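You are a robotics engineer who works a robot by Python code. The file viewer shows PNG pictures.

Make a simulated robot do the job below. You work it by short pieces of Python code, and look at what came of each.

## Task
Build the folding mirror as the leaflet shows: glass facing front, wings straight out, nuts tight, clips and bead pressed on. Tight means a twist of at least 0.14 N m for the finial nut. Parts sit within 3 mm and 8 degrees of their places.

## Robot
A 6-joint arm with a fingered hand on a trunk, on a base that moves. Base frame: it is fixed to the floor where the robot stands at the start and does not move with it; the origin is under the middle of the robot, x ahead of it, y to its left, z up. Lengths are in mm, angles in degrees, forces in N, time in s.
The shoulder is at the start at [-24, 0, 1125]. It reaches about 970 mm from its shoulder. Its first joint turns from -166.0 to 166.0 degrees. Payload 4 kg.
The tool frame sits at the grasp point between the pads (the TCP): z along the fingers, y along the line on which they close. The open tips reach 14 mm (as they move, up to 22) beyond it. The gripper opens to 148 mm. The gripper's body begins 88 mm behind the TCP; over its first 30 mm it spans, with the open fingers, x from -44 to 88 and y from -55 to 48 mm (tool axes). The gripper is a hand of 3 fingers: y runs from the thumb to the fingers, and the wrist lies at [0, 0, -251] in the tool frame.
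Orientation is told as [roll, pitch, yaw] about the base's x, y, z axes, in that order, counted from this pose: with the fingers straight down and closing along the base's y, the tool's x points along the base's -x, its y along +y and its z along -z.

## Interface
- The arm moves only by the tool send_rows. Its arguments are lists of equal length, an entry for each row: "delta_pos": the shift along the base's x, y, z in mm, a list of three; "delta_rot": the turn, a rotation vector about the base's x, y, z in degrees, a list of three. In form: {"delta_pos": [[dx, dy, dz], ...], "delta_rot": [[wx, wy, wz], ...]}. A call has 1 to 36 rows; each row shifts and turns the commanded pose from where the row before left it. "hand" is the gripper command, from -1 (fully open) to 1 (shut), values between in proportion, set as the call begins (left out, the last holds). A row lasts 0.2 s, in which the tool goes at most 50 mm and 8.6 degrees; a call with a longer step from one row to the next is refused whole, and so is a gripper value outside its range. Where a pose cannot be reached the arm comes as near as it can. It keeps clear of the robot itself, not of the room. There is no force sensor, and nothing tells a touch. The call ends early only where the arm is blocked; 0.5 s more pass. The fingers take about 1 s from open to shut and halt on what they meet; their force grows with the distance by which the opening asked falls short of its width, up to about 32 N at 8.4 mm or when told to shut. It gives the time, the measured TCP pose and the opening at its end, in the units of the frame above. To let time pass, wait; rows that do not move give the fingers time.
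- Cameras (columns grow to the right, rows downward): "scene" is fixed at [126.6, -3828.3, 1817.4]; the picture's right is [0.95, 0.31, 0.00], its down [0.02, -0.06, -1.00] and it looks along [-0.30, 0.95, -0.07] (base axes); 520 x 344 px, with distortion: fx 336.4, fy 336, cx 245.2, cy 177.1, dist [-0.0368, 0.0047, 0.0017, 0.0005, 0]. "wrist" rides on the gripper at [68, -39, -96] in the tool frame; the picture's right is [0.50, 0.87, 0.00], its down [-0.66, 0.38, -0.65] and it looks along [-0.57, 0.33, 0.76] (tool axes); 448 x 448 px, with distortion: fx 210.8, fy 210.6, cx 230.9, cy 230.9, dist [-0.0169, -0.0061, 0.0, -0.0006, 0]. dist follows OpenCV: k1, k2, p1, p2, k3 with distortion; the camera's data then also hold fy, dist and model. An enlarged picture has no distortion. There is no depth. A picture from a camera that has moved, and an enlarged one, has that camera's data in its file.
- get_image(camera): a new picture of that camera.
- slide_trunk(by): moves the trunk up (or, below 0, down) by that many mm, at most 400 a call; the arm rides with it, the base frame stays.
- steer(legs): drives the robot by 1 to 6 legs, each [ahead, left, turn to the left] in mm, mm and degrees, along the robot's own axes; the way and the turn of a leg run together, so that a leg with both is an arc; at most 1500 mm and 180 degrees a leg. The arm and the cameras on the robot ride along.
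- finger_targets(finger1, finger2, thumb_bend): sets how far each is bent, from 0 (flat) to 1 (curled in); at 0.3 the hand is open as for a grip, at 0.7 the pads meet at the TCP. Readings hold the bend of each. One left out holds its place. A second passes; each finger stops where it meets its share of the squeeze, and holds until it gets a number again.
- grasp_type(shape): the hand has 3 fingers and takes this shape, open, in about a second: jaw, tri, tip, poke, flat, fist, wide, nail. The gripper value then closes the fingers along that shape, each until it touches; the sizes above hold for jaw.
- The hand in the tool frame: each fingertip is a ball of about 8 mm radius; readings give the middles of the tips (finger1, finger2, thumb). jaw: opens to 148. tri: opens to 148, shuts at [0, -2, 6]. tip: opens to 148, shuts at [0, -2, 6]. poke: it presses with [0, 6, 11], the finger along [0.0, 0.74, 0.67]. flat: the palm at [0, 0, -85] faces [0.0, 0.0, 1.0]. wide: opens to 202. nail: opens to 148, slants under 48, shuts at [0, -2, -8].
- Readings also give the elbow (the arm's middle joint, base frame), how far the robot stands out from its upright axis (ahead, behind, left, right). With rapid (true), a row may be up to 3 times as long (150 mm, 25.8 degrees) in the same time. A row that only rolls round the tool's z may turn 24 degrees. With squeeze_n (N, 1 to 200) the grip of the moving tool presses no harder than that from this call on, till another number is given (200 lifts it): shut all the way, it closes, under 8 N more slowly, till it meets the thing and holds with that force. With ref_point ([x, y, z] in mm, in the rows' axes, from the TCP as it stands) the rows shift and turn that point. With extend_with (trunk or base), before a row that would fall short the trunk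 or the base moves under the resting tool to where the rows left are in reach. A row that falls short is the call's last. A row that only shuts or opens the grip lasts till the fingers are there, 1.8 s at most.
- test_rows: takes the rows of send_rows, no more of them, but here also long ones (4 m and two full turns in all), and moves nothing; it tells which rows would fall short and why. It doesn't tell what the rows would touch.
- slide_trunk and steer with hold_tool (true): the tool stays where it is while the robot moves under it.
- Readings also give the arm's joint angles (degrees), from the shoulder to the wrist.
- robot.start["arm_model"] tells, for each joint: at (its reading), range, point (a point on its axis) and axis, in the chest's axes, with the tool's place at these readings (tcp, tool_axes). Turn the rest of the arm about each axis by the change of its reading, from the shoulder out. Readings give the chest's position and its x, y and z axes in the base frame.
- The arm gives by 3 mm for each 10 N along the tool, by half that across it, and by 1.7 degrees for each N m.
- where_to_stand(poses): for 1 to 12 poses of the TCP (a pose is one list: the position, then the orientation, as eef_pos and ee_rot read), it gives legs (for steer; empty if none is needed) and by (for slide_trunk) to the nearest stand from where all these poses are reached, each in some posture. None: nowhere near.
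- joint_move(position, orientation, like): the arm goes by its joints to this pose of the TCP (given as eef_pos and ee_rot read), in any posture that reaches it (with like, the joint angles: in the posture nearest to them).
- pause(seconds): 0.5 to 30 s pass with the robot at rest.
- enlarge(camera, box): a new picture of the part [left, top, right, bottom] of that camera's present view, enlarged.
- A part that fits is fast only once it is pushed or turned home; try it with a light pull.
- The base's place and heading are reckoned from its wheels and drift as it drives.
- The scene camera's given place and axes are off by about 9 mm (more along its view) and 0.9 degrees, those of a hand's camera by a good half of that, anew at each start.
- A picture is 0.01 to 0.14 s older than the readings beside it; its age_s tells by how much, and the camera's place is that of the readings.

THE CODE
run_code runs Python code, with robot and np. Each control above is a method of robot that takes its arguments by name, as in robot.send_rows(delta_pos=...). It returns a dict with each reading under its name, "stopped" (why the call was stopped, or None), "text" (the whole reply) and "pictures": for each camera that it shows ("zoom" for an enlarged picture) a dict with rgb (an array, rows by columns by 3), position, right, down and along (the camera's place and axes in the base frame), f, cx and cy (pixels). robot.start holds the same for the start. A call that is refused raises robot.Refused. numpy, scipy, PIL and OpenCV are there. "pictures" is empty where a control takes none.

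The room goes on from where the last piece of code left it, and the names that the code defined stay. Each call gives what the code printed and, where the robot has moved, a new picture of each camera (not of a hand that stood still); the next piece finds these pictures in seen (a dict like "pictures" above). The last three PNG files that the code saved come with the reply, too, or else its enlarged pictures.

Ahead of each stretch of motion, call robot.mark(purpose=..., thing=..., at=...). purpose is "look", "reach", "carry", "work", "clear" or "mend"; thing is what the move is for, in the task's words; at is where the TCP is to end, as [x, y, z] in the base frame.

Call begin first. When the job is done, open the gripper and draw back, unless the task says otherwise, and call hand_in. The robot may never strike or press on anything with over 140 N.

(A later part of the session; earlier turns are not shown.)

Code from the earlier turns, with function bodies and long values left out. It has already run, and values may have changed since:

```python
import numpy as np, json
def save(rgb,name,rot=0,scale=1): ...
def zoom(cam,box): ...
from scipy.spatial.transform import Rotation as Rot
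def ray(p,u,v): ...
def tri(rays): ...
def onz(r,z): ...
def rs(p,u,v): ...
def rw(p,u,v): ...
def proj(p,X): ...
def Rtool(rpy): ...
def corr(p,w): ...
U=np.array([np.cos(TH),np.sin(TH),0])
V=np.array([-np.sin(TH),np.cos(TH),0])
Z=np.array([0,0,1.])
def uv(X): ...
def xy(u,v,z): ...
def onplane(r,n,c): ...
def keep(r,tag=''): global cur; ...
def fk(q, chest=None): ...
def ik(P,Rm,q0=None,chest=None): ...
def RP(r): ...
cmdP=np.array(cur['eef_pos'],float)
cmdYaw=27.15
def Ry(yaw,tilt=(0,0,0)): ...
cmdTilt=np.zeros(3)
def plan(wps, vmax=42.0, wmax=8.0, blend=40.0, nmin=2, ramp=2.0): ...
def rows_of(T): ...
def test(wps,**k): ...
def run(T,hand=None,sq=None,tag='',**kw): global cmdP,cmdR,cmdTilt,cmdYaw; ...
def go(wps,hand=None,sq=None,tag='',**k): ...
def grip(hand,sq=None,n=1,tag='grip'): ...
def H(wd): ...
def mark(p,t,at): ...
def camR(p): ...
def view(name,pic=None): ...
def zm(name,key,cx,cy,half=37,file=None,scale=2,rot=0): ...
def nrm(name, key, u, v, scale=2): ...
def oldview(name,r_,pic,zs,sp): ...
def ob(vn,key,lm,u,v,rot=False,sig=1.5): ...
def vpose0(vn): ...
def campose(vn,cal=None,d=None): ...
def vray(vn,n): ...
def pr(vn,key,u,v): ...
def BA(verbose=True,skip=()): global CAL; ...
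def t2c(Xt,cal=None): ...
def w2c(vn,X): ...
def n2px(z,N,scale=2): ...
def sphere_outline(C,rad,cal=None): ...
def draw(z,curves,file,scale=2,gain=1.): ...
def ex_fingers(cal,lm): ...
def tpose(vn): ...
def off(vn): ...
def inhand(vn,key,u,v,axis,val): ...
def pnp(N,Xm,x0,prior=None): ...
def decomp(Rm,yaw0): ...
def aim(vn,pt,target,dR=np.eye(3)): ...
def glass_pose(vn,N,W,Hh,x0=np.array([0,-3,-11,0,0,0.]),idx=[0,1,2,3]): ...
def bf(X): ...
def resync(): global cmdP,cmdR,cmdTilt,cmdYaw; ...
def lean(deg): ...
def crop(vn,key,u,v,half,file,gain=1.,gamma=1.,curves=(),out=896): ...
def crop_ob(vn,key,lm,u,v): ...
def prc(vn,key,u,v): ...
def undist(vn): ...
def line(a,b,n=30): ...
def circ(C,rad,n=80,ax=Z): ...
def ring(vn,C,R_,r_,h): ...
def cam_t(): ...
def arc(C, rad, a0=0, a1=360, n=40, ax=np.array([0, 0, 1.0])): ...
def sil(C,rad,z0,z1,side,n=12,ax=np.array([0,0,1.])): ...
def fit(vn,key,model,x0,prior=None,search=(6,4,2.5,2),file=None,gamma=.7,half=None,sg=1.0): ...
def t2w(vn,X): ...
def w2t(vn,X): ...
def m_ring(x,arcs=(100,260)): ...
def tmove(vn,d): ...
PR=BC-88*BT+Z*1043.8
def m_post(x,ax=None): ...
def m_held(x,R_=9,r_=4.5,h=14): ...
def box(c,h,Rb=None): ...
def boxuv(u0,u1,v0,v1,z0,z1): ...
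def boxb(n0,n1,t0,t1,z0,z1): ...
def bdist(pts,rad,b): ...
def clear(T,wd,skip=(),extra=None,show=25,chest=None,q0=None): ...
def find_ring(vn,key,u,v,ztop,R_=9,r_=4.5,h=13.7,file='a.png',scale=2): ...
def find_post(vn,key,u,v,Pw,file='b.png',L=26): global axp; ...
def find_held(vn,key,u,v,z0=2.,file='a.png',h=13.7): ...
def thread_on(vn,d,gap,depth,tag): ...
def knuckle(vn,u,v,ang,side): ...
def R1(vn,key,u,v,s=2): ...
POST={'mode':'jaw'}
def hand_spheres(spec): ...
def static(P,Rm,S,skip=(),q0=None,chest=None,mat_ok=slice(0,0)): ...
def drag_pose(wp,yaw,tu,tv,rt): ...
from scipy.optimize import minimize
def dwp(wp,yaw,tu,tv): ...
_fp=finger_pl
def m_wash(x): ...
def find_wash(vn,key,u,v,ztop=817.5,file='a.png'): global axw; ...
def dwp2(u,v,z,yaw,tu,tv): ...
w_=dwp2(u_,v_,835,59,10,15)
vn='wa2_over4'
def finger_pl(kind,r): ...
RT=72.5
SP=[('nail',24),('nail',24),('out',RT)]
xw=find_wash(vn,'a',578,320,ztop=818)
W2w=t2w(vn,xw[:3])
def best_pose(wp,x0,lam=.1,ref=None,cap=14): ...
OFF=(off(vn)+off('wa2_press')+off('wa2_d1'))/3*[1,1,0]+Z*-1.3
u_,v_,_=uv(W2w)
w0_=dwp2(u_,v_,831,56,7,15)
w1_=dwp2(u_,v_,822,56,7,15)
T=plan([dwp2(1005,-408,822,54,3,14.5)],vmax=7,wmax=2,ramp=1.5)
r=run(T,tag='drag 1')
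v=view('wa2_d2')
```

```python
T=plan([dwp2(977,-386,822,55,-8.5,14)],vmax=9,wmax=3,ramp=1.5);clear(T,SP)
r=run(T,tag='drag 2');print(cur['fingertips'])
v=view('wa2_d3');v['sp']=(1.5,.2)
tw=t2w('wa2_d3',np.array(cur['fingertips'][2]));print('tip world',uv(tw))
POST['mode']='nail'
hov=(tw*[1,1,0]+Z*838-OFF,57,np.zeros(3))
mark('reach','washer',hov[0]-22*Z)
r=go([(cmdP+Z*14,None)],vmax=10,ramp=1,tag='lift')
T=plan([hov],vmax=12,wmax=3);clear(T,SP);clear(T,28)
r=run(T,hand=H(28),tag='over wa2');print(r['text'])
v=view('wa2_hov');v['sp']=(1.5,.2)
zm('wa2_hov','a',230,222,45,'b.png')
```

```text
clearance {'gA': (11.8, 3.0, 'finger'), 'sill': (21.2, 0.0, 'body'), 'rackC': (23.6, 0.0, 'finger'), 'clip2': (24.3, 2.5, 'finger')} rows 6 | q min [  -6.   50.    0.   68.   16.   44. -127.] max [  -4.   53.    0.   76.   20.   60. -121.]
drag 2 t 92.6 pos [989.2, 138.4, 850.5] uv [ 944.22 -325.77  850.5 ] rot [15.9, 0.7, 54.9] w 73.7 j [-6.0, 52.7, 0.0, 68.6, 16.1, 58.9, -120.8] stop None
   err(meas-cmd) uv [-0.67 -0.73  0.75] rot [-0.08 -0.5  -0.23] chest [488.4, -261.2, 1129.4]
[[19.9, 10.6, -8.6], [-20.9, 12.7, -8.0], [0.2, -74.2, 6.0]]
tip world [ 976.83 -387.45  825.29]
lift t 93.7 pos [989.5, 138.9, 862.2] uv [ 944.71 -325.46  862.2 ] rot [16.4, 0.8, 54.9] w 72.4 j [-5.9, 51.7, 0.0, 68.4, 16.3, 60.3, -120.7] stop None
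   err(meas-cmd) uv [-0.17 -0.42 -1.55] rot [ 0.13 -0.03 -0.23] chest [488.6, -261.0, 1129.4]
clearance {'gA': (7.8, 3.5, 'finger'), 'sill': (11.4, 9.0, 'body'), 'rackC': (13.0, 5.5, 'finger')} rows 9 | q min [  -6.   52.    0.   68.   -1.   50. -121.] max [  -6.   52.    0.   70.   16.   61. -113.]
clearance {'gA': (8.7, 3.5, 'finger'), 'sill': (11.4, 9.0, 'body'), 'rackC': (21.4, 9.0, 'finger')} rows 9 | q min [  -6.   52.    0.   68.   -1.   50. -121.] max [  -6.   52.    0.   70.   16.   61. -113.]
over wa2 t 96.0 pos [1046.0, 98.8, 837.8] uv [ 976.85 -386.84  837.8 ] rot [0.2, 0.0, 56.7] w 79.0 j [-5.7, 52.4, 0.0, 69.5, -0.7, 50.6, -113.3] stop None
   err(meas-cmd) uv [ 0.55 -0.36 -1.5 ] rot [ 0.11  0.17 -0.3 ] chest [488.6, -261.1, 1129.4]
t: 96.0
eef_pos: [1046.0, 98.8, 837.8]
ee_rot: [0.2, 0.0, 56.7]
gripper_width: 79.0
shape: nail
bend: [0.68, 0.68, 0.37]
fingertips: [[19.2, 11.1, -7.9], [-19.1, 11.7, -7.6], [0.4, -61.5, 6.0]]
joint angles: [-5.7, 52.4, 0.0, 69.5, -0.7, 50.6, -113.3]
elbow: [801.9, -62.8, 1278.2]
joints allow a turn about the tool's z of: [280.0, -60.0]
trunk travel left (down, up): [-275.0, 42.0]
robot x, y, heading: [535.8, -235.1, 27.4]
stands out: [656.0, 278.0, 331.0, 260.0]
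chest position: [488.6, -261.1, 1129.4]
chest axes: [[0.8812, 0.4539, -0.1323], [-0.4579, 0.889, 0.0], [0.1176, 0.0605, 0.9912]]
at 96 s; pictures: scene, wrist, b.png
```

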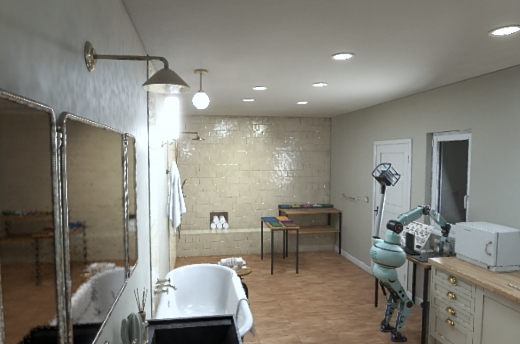

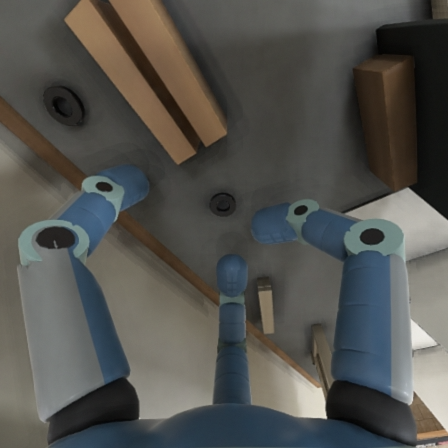

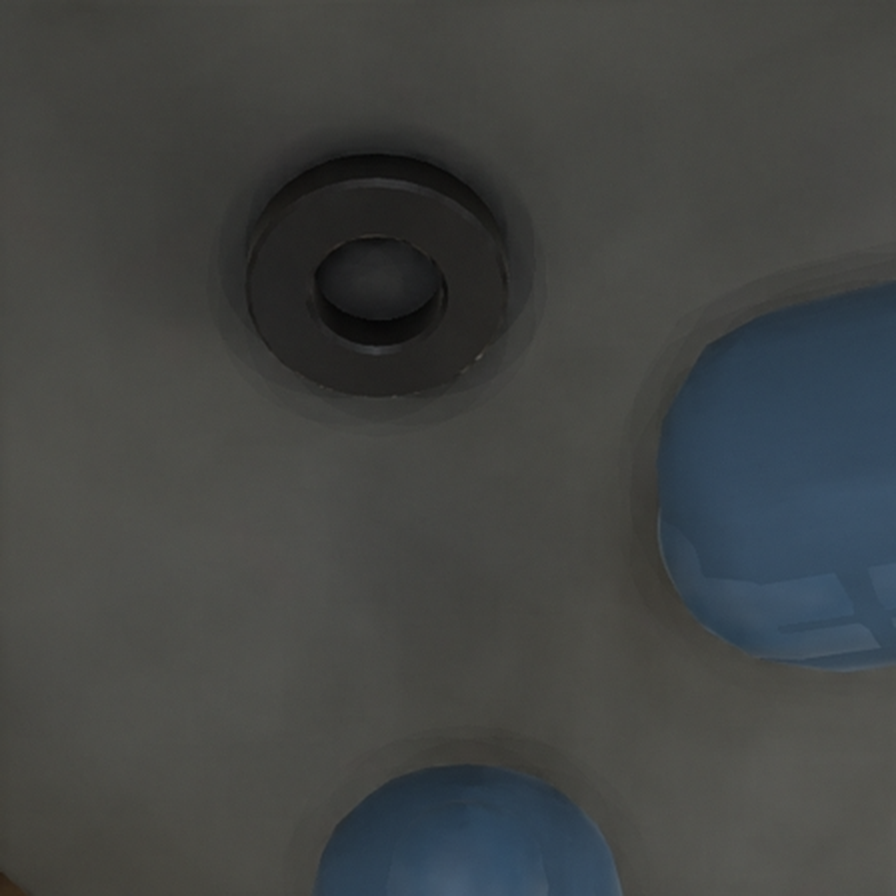

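```python
vn='wa2_hov'
xw=find_wash(vn,'a',377,289,ztop=818)
r=keep(robot.pause(seconds=4),'wait');print(r['fingertips'],r['bend'])
```

```text
washer [ 1.46 -6.9  20.82  9.01  4.49  3.76] rms 0.42 world [ 978.69 -393.84  818.03]
wait t 102.0 pos [1045.9, 98.9, 837.8] uv [ 976.8  -386.71  837.8 ] rot [0.2, 0.0, 56.7] w 81.3 j [-5.7, 52.4, 0.0, 69.5, -0.7, 50.6, -113.3] stop None
[[9.6, 5.8, -13.6], [-10.4, 6.4, -12.5], [0.1, -61.1, 7.8]] [0.74, 0.75, 0.31]
at 102 s; pictures: scene, wrist, a.png
```

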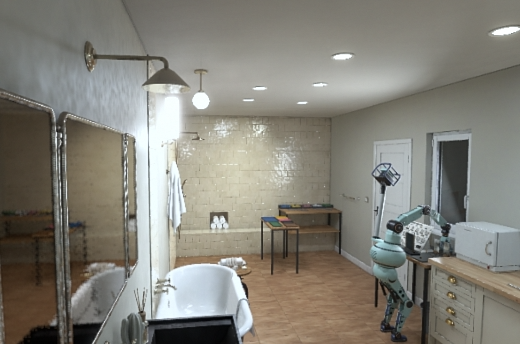

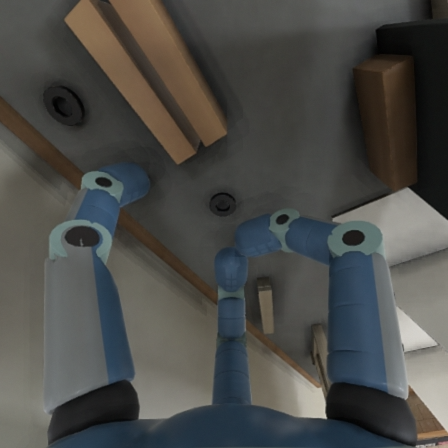

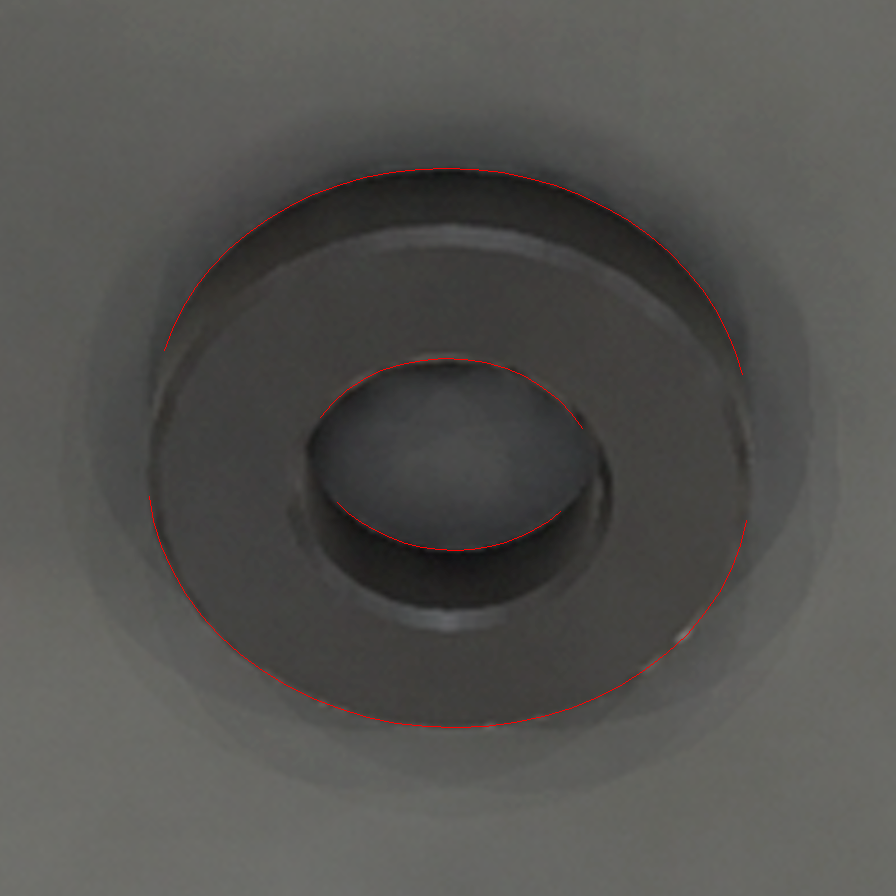

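```python
v=view('wa2_hov2');v['sp']=(1.5,.2)
zm('wa2_hov2','a',115,190,60);crop('wa2_hov2','a',448,448,448,'a.png',gamma=.6)
print(knuckle('wa2_hov2',82,236,270,1),knuckle('wa2_hov2',104,182,270,1),uv(t2w('wa2_hov2',np.array(cur['fingertips'][2]))))
print(cur['text'])
```

```text
[ 61.81 -48.63] [ 68.21 -17.87] [1006.68 -440.18  830.87]
t: 102.0
eef_pos: [1045.9, 98.9, 837.8]
ee_rot: [0.2, 0.0, 56.7]
gripper_width: 81.3
shape: nail
bend: [0.74, 0.75, 0.31]
fingertips: [[9.6, 5.8, -13.6], [-10.4, 6.4, -12.5], [0.1, -61.1, 7.8]]
joint angles: [-5.7, 52.4, 0.0, 69.5, -0.7, 50.6, -113.3]
elbow: [801.9, -62.8, 1278.2]
trunk travel left (down, up): [-275.0, 42.0]
robot x, y, heading: [535.8, -235.2, 27.4]
stands out: [656.0, 278.0, 331.0, 260.0]
chest position: [488.5, -261.1, 1129.4]
chest axes: [[0.8812, 0.4539, -0.1322], [-0.4579, 0.889, 0.0], [0.1176, 0.0606, 0.9912]]
at 104 s; pictures: a.png
```

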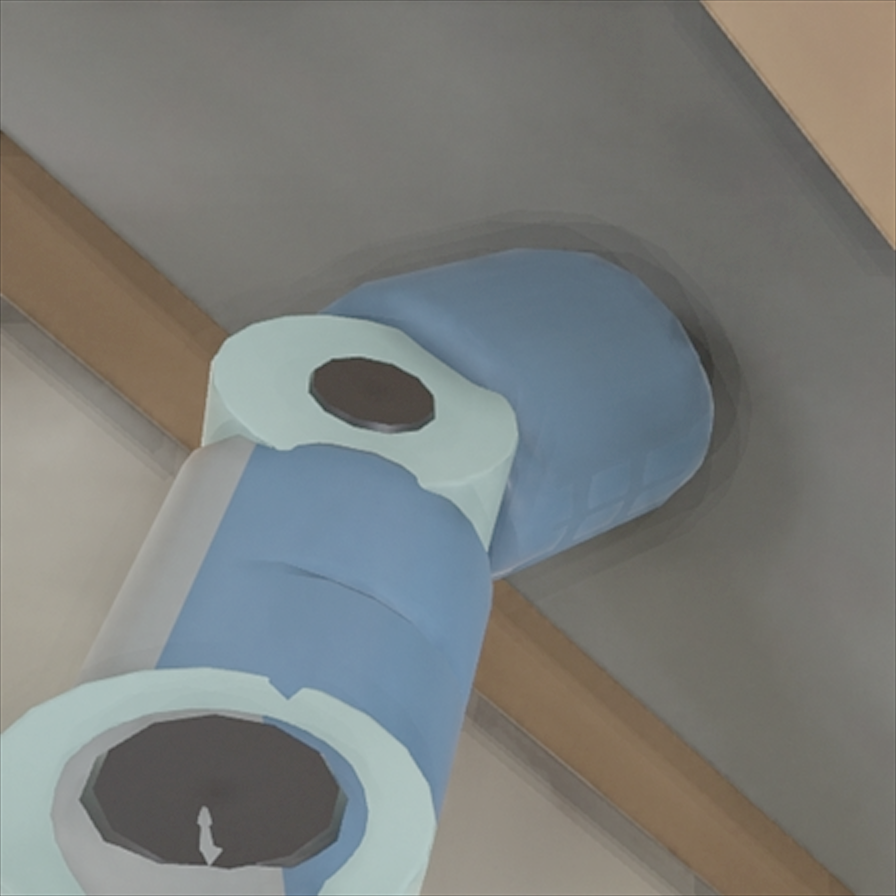

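```python
tgt=cmdP+Z*12-4*U-5*V
mark('mend','washer',tgt)
r=go([(tgt,None)],hand=H(40),sq=20,vmax=4,ramp=1,tag='resync fingers');print(r['fingertips'],r['bend'])
```

```text
resync fingers t 105.5 pos [1045.0, 92.8, 850.3] uv [ 973.23 -391.73  850.3 ] rot [0.2, 0.0, 56.7] w 77.8 j [-5.4, 50.6, 0.0, 71.0, -0.7, 50.9, -113.7] stop None
   err(meas-cmd) uv [ 0.93 -0.26 -1.  ] rot [ 0.11  0.17 -0.3 ] chest [488.5, -261.0, 1129.4]
[[24.1, 13.7, -7.7], [-24.6, 13.8, -8.0], [-0.2, -53.2, 5.5]] [0.64, 0.63, 0.4]
at 105 s; pictures: scene, wrist
```

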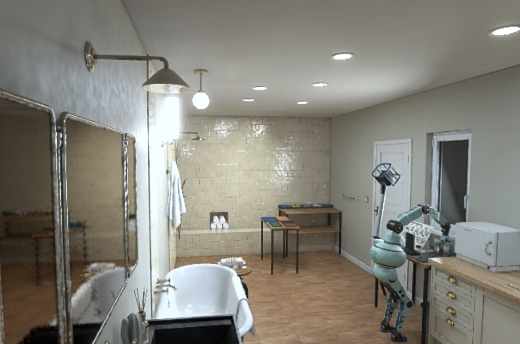

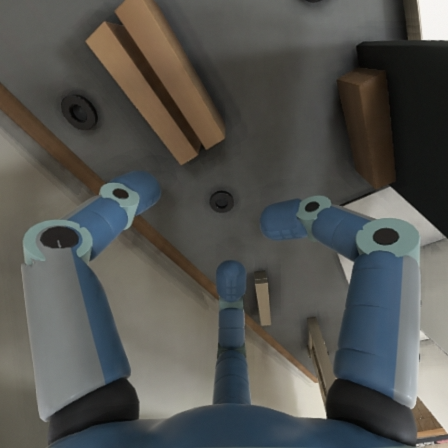

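```python
r=keep(robot.pause(seconds=1.0),'wait');print(r['fingertips'],r['bend'])
```

```text
wait t 108.5 pos [1045.0, 92.9, 850.3] uv [ 973.28 -391.65  850.3 ] rot [0.2, 0.0, 56.7] w 74.4 j [-5.4, 50.6, 0.0, 71.0, -0.7, 50.9, -113.7] stop None
[[8.1, 4.8, -17.2], [-7.5, 3.8, -18.2], [0.1, -47.1, 8.1]] [0.77, 0.77, 0.38]
at 108 s; pictures: scene, wrist
```

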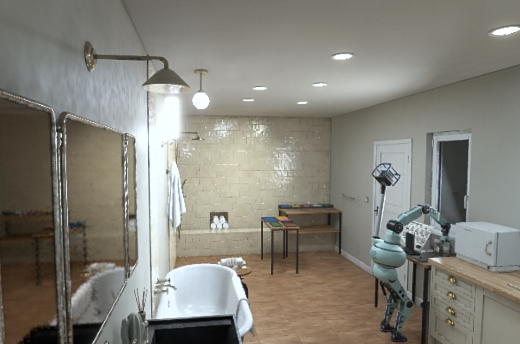

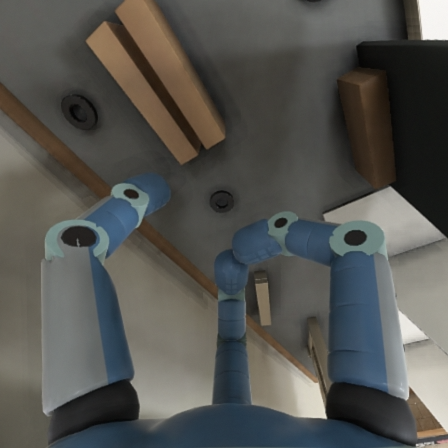

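```python
tgt=cmdP+4*U+Z*2
clear(plan([(tgt,None)]),[('jaw',79)]*3)
r=go([(tgt,None)],hand=H(142),nmin=5,tag='open wide');print(r['fingertips'],r['bend'])
r=grip(H(28),n=2);print(r['fingertips'],r['bend'])
```

```text
clearance {'gA': (2.8, 0.0, 'finger'), 'rackA': (2.8, 0.0, 'finger'), 'sill': (7.4, 2.0, 'body'), 'clip2': (17.8, 0.0, 'finger')} rows 2 | q min [  -5.   50.    0.   70.   -1.   51. -114.] max [  -5.   51.    0.   71.   -1.   52. -114.]
open wide t 112.7 pos [1047.8, 93.9, 852.3] uv [ 976.23 -392.03  852.3 ] rot [0.2, 0.0, 56.7] w 140.8 j [-5.3, 51.0, 0.0, 69.9, -0.6, 51.6, -113.8] stop None
   err(meas-cmd) uv [-0.08 -0.55 -1.  ] rot [ 0.11  0.17 -0.3 ] chest [488.6, -261.0, 1129.4]
[[68.5, 39.2, 5.3], [-68.1, 39.0, 6.5], [0.2, -78.2, 6.0]] [0.32, 0.32, 0.32]
grip t 115.3 pos [1047.7, 93.8, 852.3] uv [ 976.09 -392.07  852.3 ] rot [0.2, 0.0, 56.7] w 28.0 j [-5.3, 51.0, 0.0, 69.9, -0.6, 51.6, -113.8] stop None
   err(meas-cmd) uv [-0.21 -0.59 -1.  ] rot [ 0.11  0.17 -0.3 ] chest [488.5, -261.0, 1129.4]
[[18.8, 10.6, -7.7], [-19.1, 11.0, -8.4], [-0.3, -23.0, -8.2]] [0.68, 0.68, 0.56]
at 115 s; pictures: scene, wrist
```

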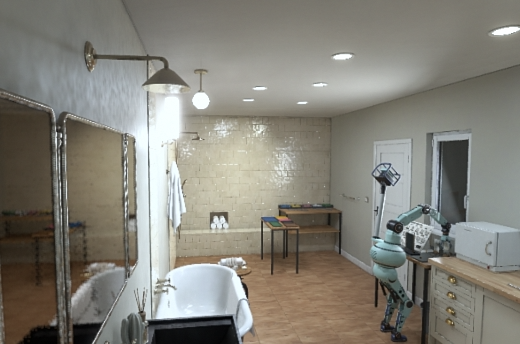

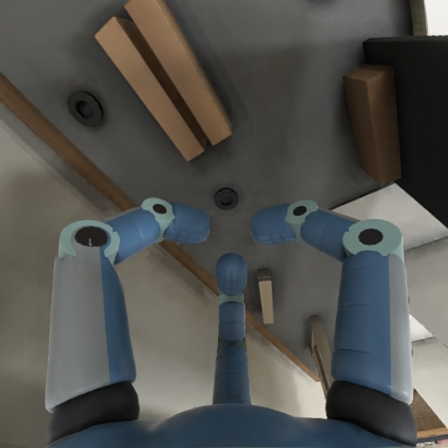

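```python
vn='wa2_hov3';v=view(vn);v['sp']=(1.5,.2)
zm(vn,'a',230,222,45)
z=v['zs']['a'];p=n2px(z,w2c(vn,xy(978.7,-393.8,818)))[0];print(p)
xw=find_wash(vn,'a',*p,ztop=818)
mark('reach','washer',t2w(vn,xw[:3]))
tgt=cmdP+(t2w(vn,xw[:3])*[1,1,0]+Z*815.5-tpose(vn)[1])
T=plan([(tgt+Z*10,None),(tgt,None)],vmax=9,blend=5,ramp=2);clear(T,28)
r=run(T,tag='nails down');print(r['fingertips'],r['bend'])
v=view('wa2_down');v['sp']=(1.5,.2)
zm('wa2_down','a',230,235,45,'b.png')
```

```text
[409.14 236.81]
washer [-0.96 -3.03 34.61  9.    4.5   3.8 ] rms 0.3 world [ 978.51 -393.84  818.02]
clearance {'sill': (7.4, 0.0, 'body'), 'rackC': (8.9, 7.0, 'finger'), 'gA': (22.3, 0.0, 'finger')} rows 7 | q min [  -5.   51.    0.   69.   -1.   49. -114.] max [  -5.   55.    0.   70.   -1.   52. -114.]
nails down t 117.0 pos [1050.1, 93.5, 816.1] uv [ 978.09 -393.43  816.1 ] rot [0.2, 0.0, 56.7] w 28.0 j [-5.0, 55.0, 0.0, 68.4, -0.6, 49.1, -114.1] stop None
   err(meas-cmd) uv [-0.43  0.13 -0.06] rot [ 0.11  0.17 -0.3 ] chest [488.6, -261.0, 1129.4]
[[18.8, 10.6, -7.7], [-19.1, 11.0, -8.4], [-0.2, -21.6, -8.7]] [0.68, 0.67, 0.56]
at 117 s; pictures: scene, wrist, a.png, b.png
```

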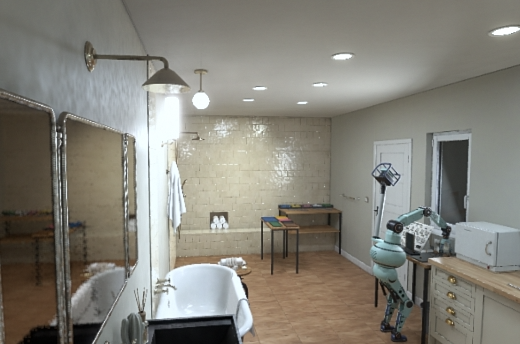

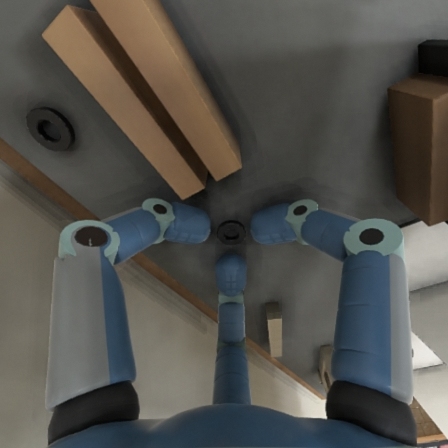

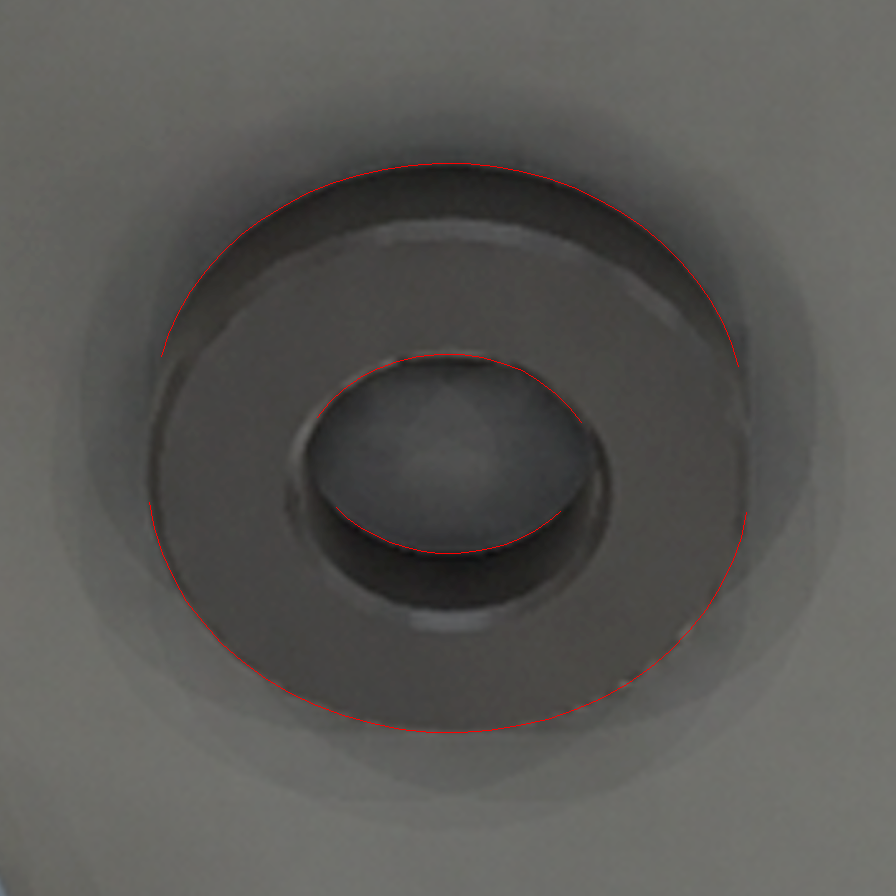

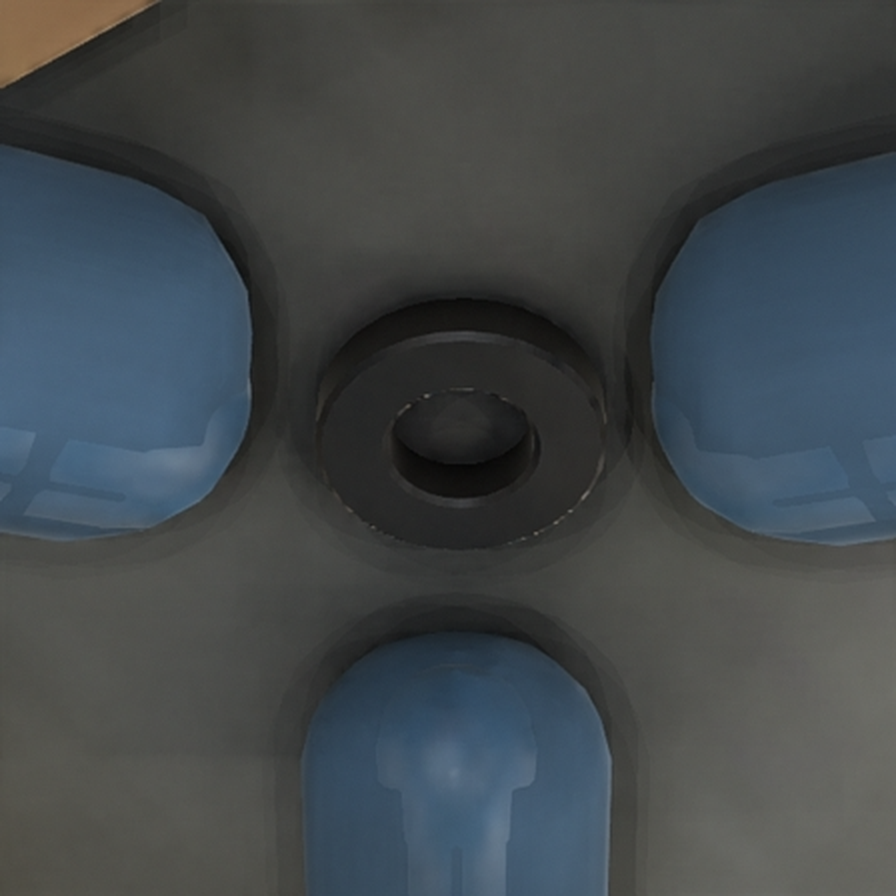

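```python
xw=find_wash('wa2_down','a',463,446,ztop=818)
r=go([(cmdP-1.5*Z,None)],nmin=1,ramp=.5,tag='touch');print(r['fingertips'],r['bend'])
r=grip(1,sq=5);print(r['fingertips'],r['bend'])
v=view('wa2_grip');v['sp']=(1.5,.2)
zm('wa2_grip','a',230,235,45,'b.png')
```

```text
washer [-1.13  1.1  -1.46  9.04  4.61  4.01] rms 0.46 world [ 979.02 -392.16  818.07]
touch t 117.4 pos [1051.7, 92.6, 813.8] uv [ 979.11 -394.95  813.8 ] rot [0.2, 0.0, 56.7] w 28.0 j [-5.0, 55.1, 0.0, 68.4, -0.6, 49.0, -114.1] stop None
   err(meas-cmd) uv [ 0.59 -1.39 -0.86] rot [ 0.11  0.17 -0.3 ] chest [488.6, -261.0, 1129.4]
[[18.8, 10.6, -7.7], [-19.1, 11.0, -8.4], [-0.2, -21.6, -8.7]] [0.68, 0.67, 0.56]
grip t 118.8 pos [1051.8, 92.6, 813.5] uv [ 979.2 -395.   813.5] rot [0.2, 0.0, 56.7] w 12.1 j [-5.0, 55.2, 0.0, 68.4, -0.6, 49.0, -114.1] stop None
   err(meas-cmd) uv [ 0.67 -1.44 -1.16] rot [ 0.11  0.17 -0.3 ] chest [488.5, -261.1, 1129.4]
[[11.8, 7.8, -8.4], [-11.8, 5.9, -7.5], [0.4, -15.0, -8.2]] [0.72, 0.72, 0.6]
at 119 s; pictures: scene, wrist, a.png, b.png
```

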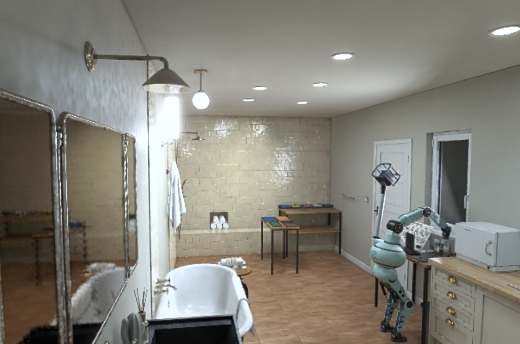

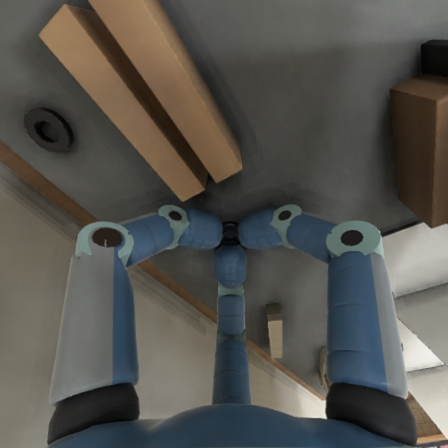

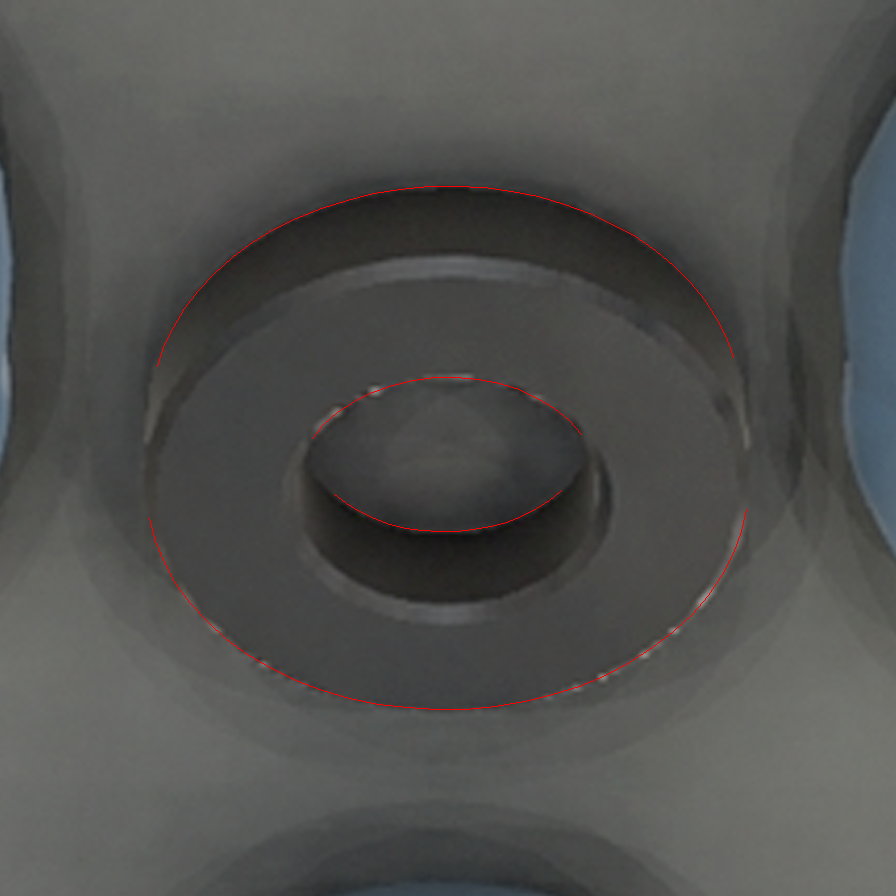

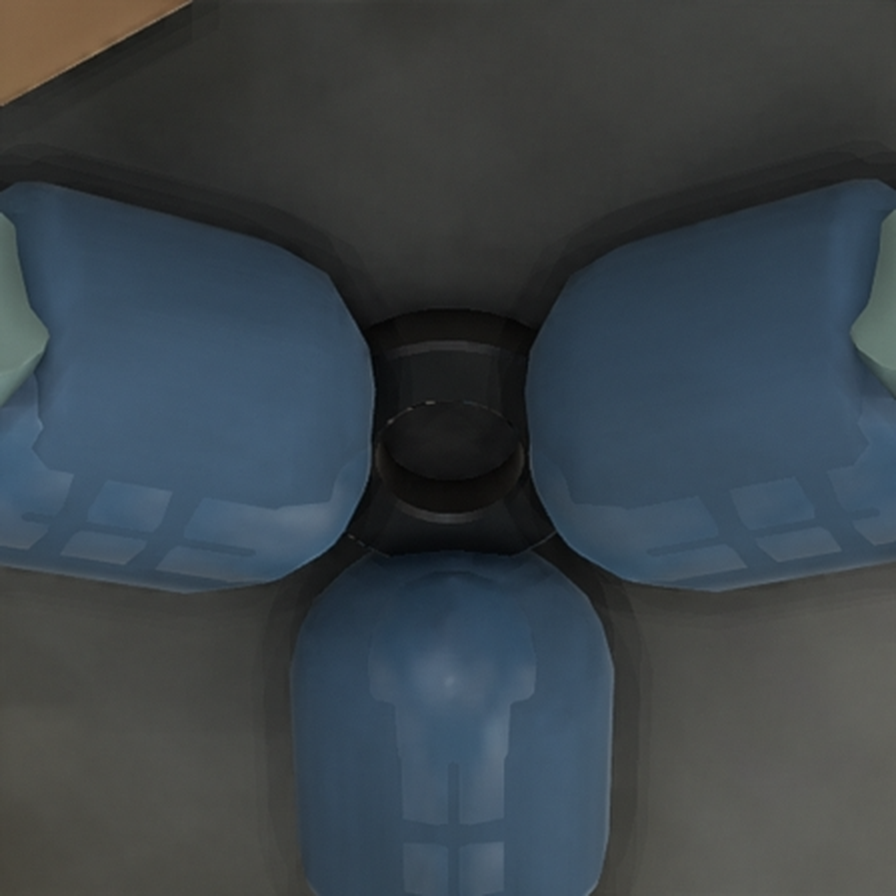

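```python
mark('carry','washer',PR)
r=run(np.array([np.r_[cmdP+Z*d,cmdYaw,cmdTilt] for d in(0,5,13)]),tag='lift');print(r['fingertips'],r['bend'])
v=view('wa2_lift');v['sp']=(1.5,.2)
zm('wa2_lift','a',230,235,45);crop('wa2_lift','a',448,448,448,'b.png',gamma=.6)
```

```text
lift t 119.6 pos [1052.2, 91.8, 826.2] uv [ 979.19 -395.89  826.2 ] rot [0.2, 0.0, 56.7] w 12.0 j [-5.1, 53.9, 0.0, 68.7, -0.6, 50.0, -114.0] stop None
   err(meas-cmd) uv [ 0.67 -2.33 -1.46] rot [ 0.11  0.17 -0.3 ] chest [488.5, -261.1, 1129.4]
[[11.8, 7.8, -8.4], [-10.5, 5.8, -7.8], [0.4, -15.0, -8.2]] [0.72, 0.72, 0.6]
at 120 s; pictures: scene, wrist, b.png
```

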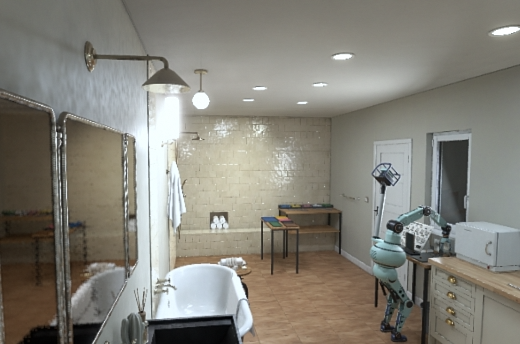

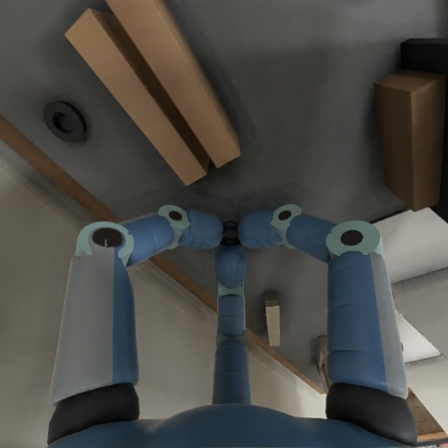

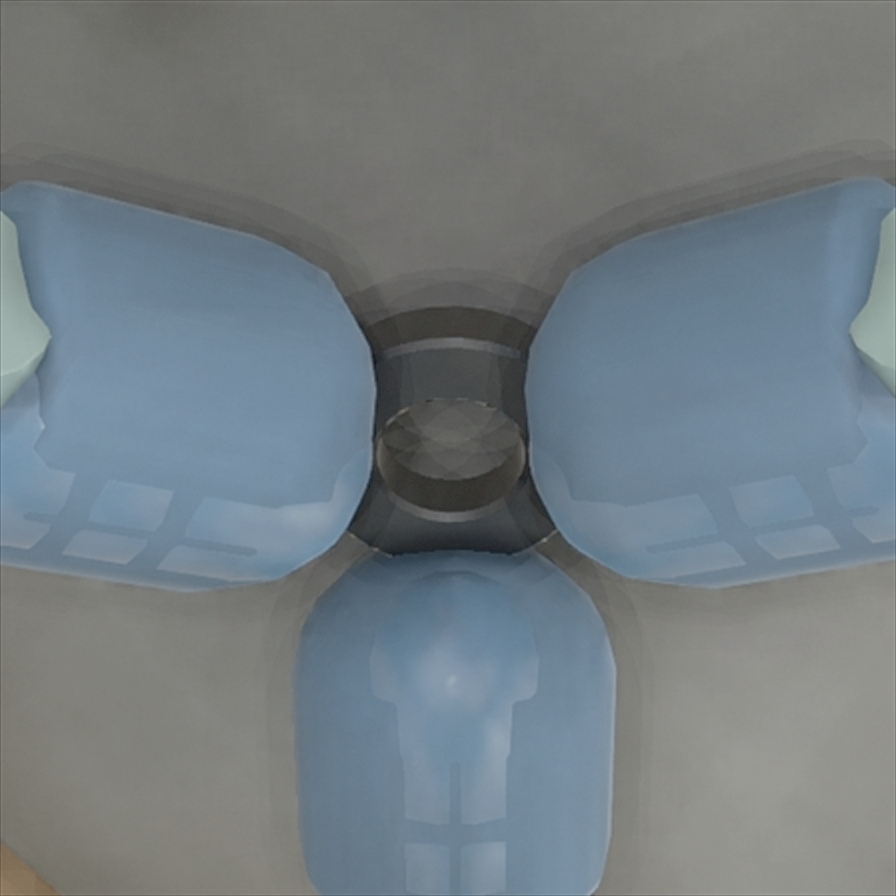

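```python
hov=PR+Z*(1.5+16)+xy(0.5,1,1.3)
wp=[(xy(968,-397,865),None),(xy(964,-410,1010),None),(xy(900,-450,1075),None),(PR+Z*50+U*40,None),(hov,None)]
T=plan(wp,blend=45,vmax=38);clear(T,12)
r=run(T,tag='wa2 over R');print(r['fingertips'])
vn='wa2_post';v=view(vn);v['sp']=(1.5,.2)
zm(vn,'a',232,215,45,'a.png');zm(vn,'b',228,125,45)
```

```text
clearance {'sill': (11.3, 1.5, 'body'), 'rackC': (13.4, 0.0, 'finger'), 'gA': (16.6, 3.5, 'finger'), 'postR': (18.5, 18.0, 'finger')} rows 18 | q min [ -13.  -17.    0.   69.   -2.   50. -119.] max [  -1.   54.    0.  139.   -0.   66. -106.]
wa2 over R t 123.6 pos [722.5, -81.7, 1061.1] uv [ 606.66 -400.8  1061.1 ] rot [0.2, -0.1, 56.7] w 11.4 j [-12.7, -17.2, 0.0, 138.9, -1.9, 50.8, -105.7] stop None
   err(meas-cmd) uv [ 0.3  -0.87 -1.5 ] rot [ 0.19  0.11 -0.3 ] chest [488.5, -261.1, 1129.4]
[[11.7, 6.0, -7.6], [-11.8, 6.3, -7.2], [0.4, -15.0, -8.2]]
at 124 s; pictures: scene, wrist, a.png
```

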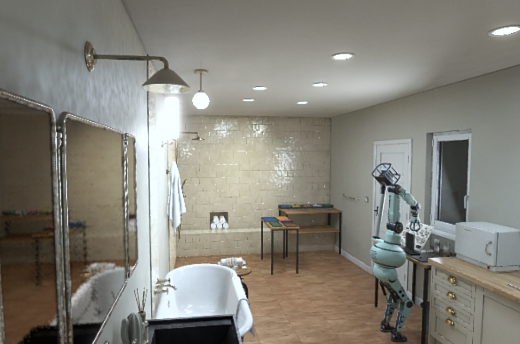

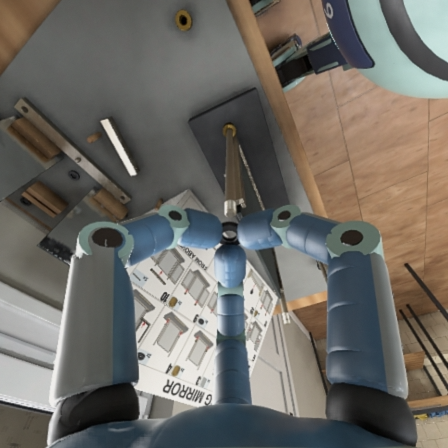

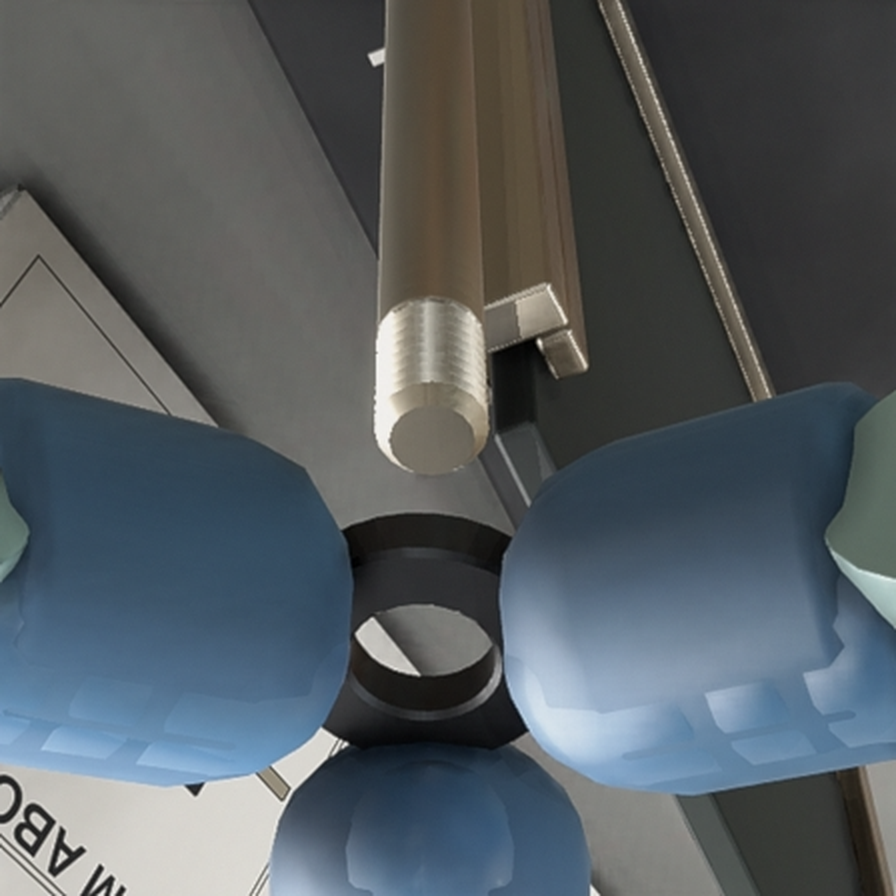

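```python
def m_hw(x):
    C=x[:3];ax=Rot.from_rotvec(np.radians([x[3],x[4],0])).apply([0,0,1.]);h=4.0
    return [arc(C+(h-.3)*ax,9,-30,30,20,ax),arc(C+.3*ax,4.53,-60,60,20,ax),arc(C+(h-.3)*ax,4.53,130,230,20,ax),arc(C+.3*ax,9,138,146,4,ax),arc(C+.3*ax,9,214,222,4,ax)]
def find_hw(vn,key,u,v,z0,file='a.png'):
    C0=inhand(vn,key,u,v,2,z0)
    xs,rms=fit(vn,key,m_hw,np.r_[C0,0,0],prior=lambda x:[x[3]/2,x[4]/2,(x[2]-z0)/.4],file=file,search=(3,2,1.5))
    b=xs[:3]+4*Rot.from_rotvec(np.radians([xs[3],xs[4],0])).apply([0,0,1.]);print('held',xs,'rms',round(rms,2),'bottom',b);return b
b=find_hw(vn,'a',426,658,-3.0);pp=find_post(vn,'a',432,439,PR)
```

```text
held [-2.88  0.67 -1.35 -2.62  0.84] rms 0.22 bottom [-2.82  0.86  2.64]
post by world [ 0.81 -0.51 18.37] by picture [-0.03 -0.15 18.37  4.04  2.92 11.98] rms 0.27 by size [ 0.39 -0.39 17.71]
at 124 s; pictures: a.png, b.png
```

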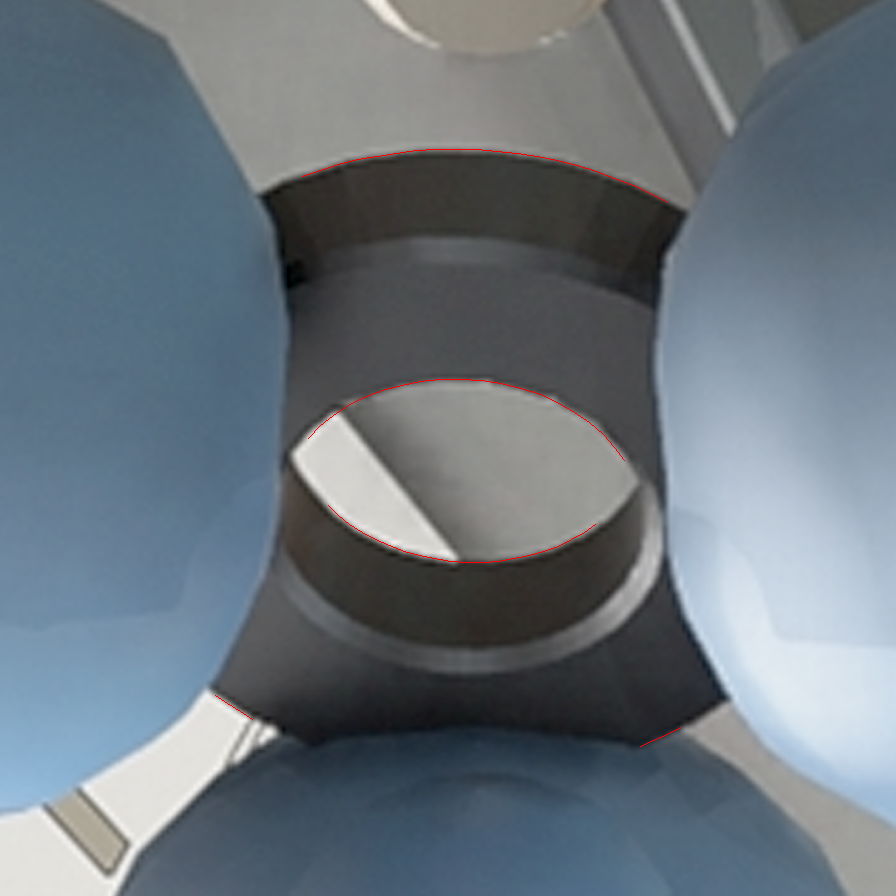

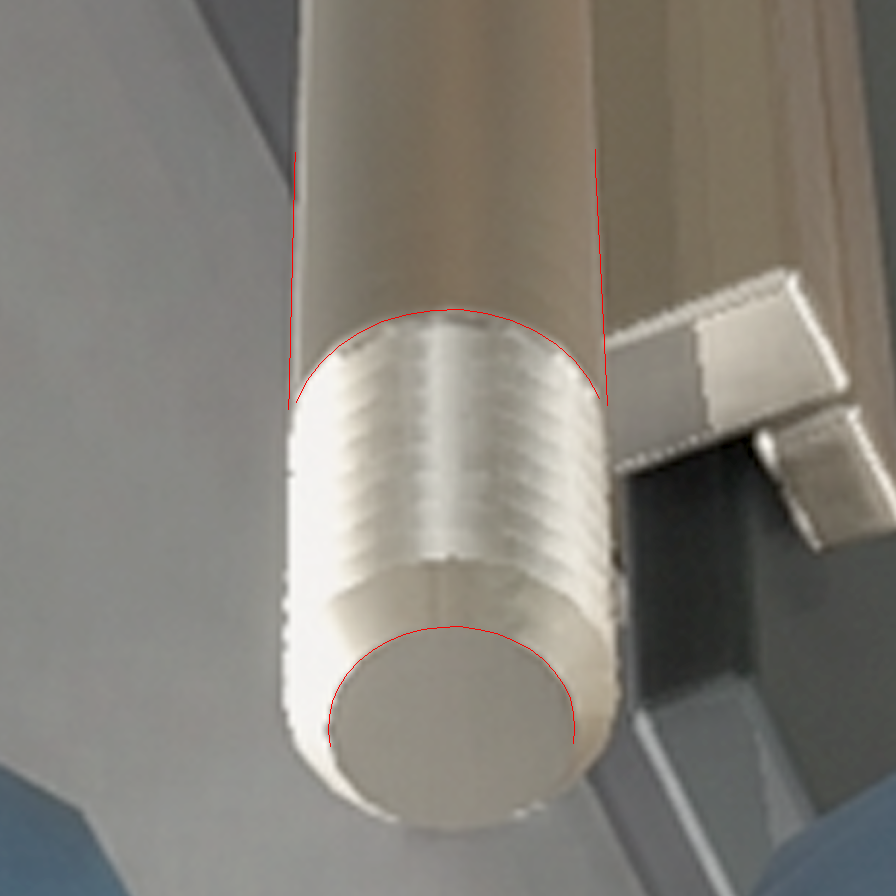

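```python
r=thread_on(vn,[1.5,0.0],17.5,4,'washer on R');print(r['fingertips'])
v=view('wa2_on');zm('wa2_on','a',232,225,45);crop('wa2_on','a',448,448,448,'a.png',gamma=.7)
```

```text
washer on R t 125.1 pos [722.4, -81.8, 1040.7] uv [ 606.53 -400.85 1040.7 ] rot [0.2, 0.0, 56.7] w 11.9 j [-12.3, -15.1, 0.0, 141.1, -1.9, 46.6, -106.0] stop None
   err(meas-cmd) uv [ 1.49 -0.23 -0.4 ] rot [ 0.11  0.17 -0.3 ] chest [488.5, -260.9, 1129.4]
[[11.7, 6.0, -7.6], [-11.0, 5.7, -7.6], [0.4, -15.0, -8.2]]
at 125 s; pictures: scene, wrist, a.png
```

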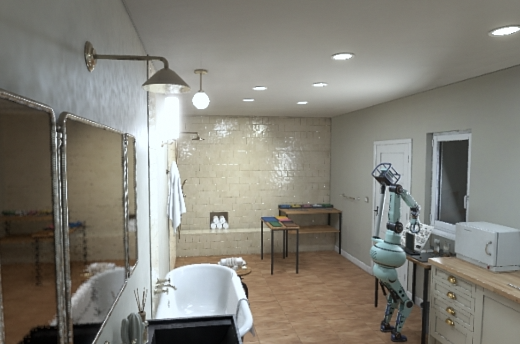

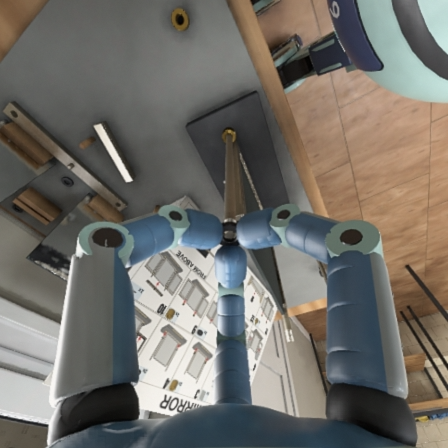

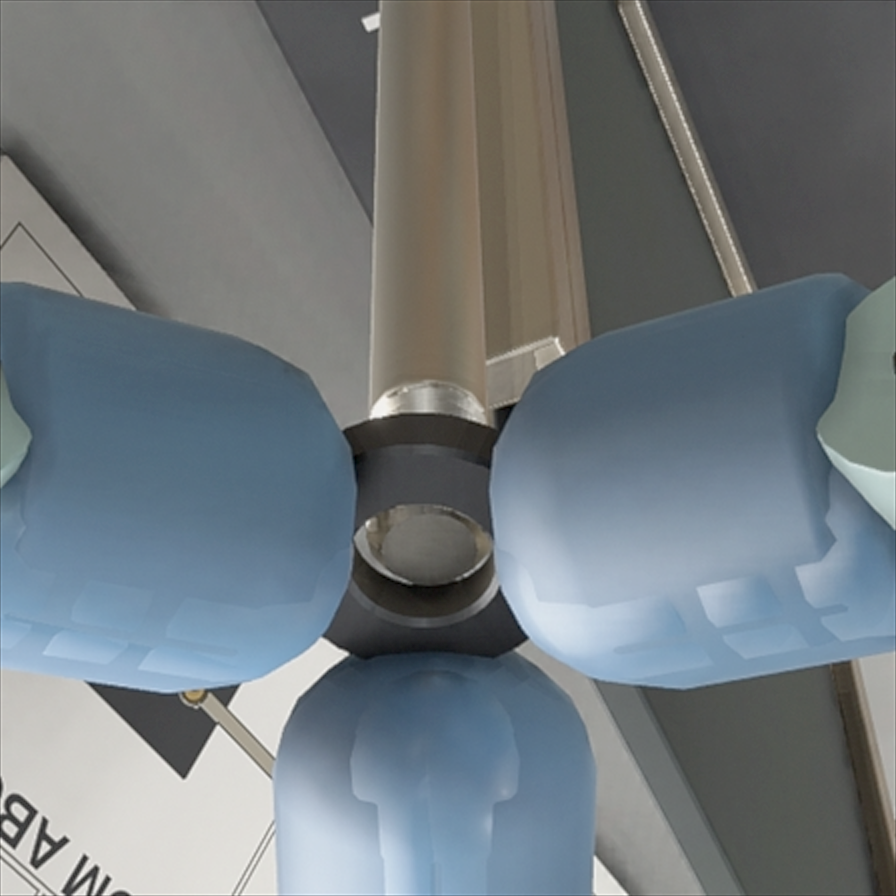

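```python
r=go([(cmdP-6*Z,None)],vmax=4,ramp=1,tag='through');print(r['fingertips'])
v=view('wa2_on2');zm('wa2_on2','a',232,225,45);crop('wa2_on2','a',448,448,448,'a.png',gamma=.7)
mark('clear','washer',cmdP+Z*40)
r=grip(H(26),sq=20);print(r['fingertips'])
v=view('wa2_rel');zm('wa2_rel','a',230,135,37,'b.png')
z=zoom('scene',[402,236,422,262]);save(z['rgb'],'c.png',scale=2)
```

```text
through t 126.0 pos [721.5, -82.5, 1034.1] uv [ 605.41 -401.06 1034.1 ] rot [0.3, 0.1, 56.7] w 12.0 j [-12.2, -14.3, 0.0, 141.6, -1.9, 45.4, -106.1] stop None
   err(meas-cmd) uv [ 0.37 -0.44 -1.  ] rot [ 0.08  0.31 -0.3 ] chest [488.6, -260.6, 1129.4]
[[12.1, 6.6, -9.0], [-11.9, 6.4, -7.5], [0.3, -13.5, -9.4]]
grip t 127.3 pos [721.8, -83.1, 1034.2] uv [ 605.4  -401.73 1034.2 ] rot [0.2, 0.0, 56.7] w 24.8 j [-12.0, -14.3, 0.0, 141.6, -1.9, 45.3, -106.1] stop None
   err(meas-cmd) uv [ 0.36 -1.11 -0.9 ] rot [ 0.11  0.17 -0.3 ] chest [488.5, -261.0, 1129.4]
[[18.1, 10.5, -8.4], [-17.7, 10.0, -8.3], [0.1, -21.3, -8.5]]
at 127 s; pictures: scene, wrist, a.png, b.png, c.png
```

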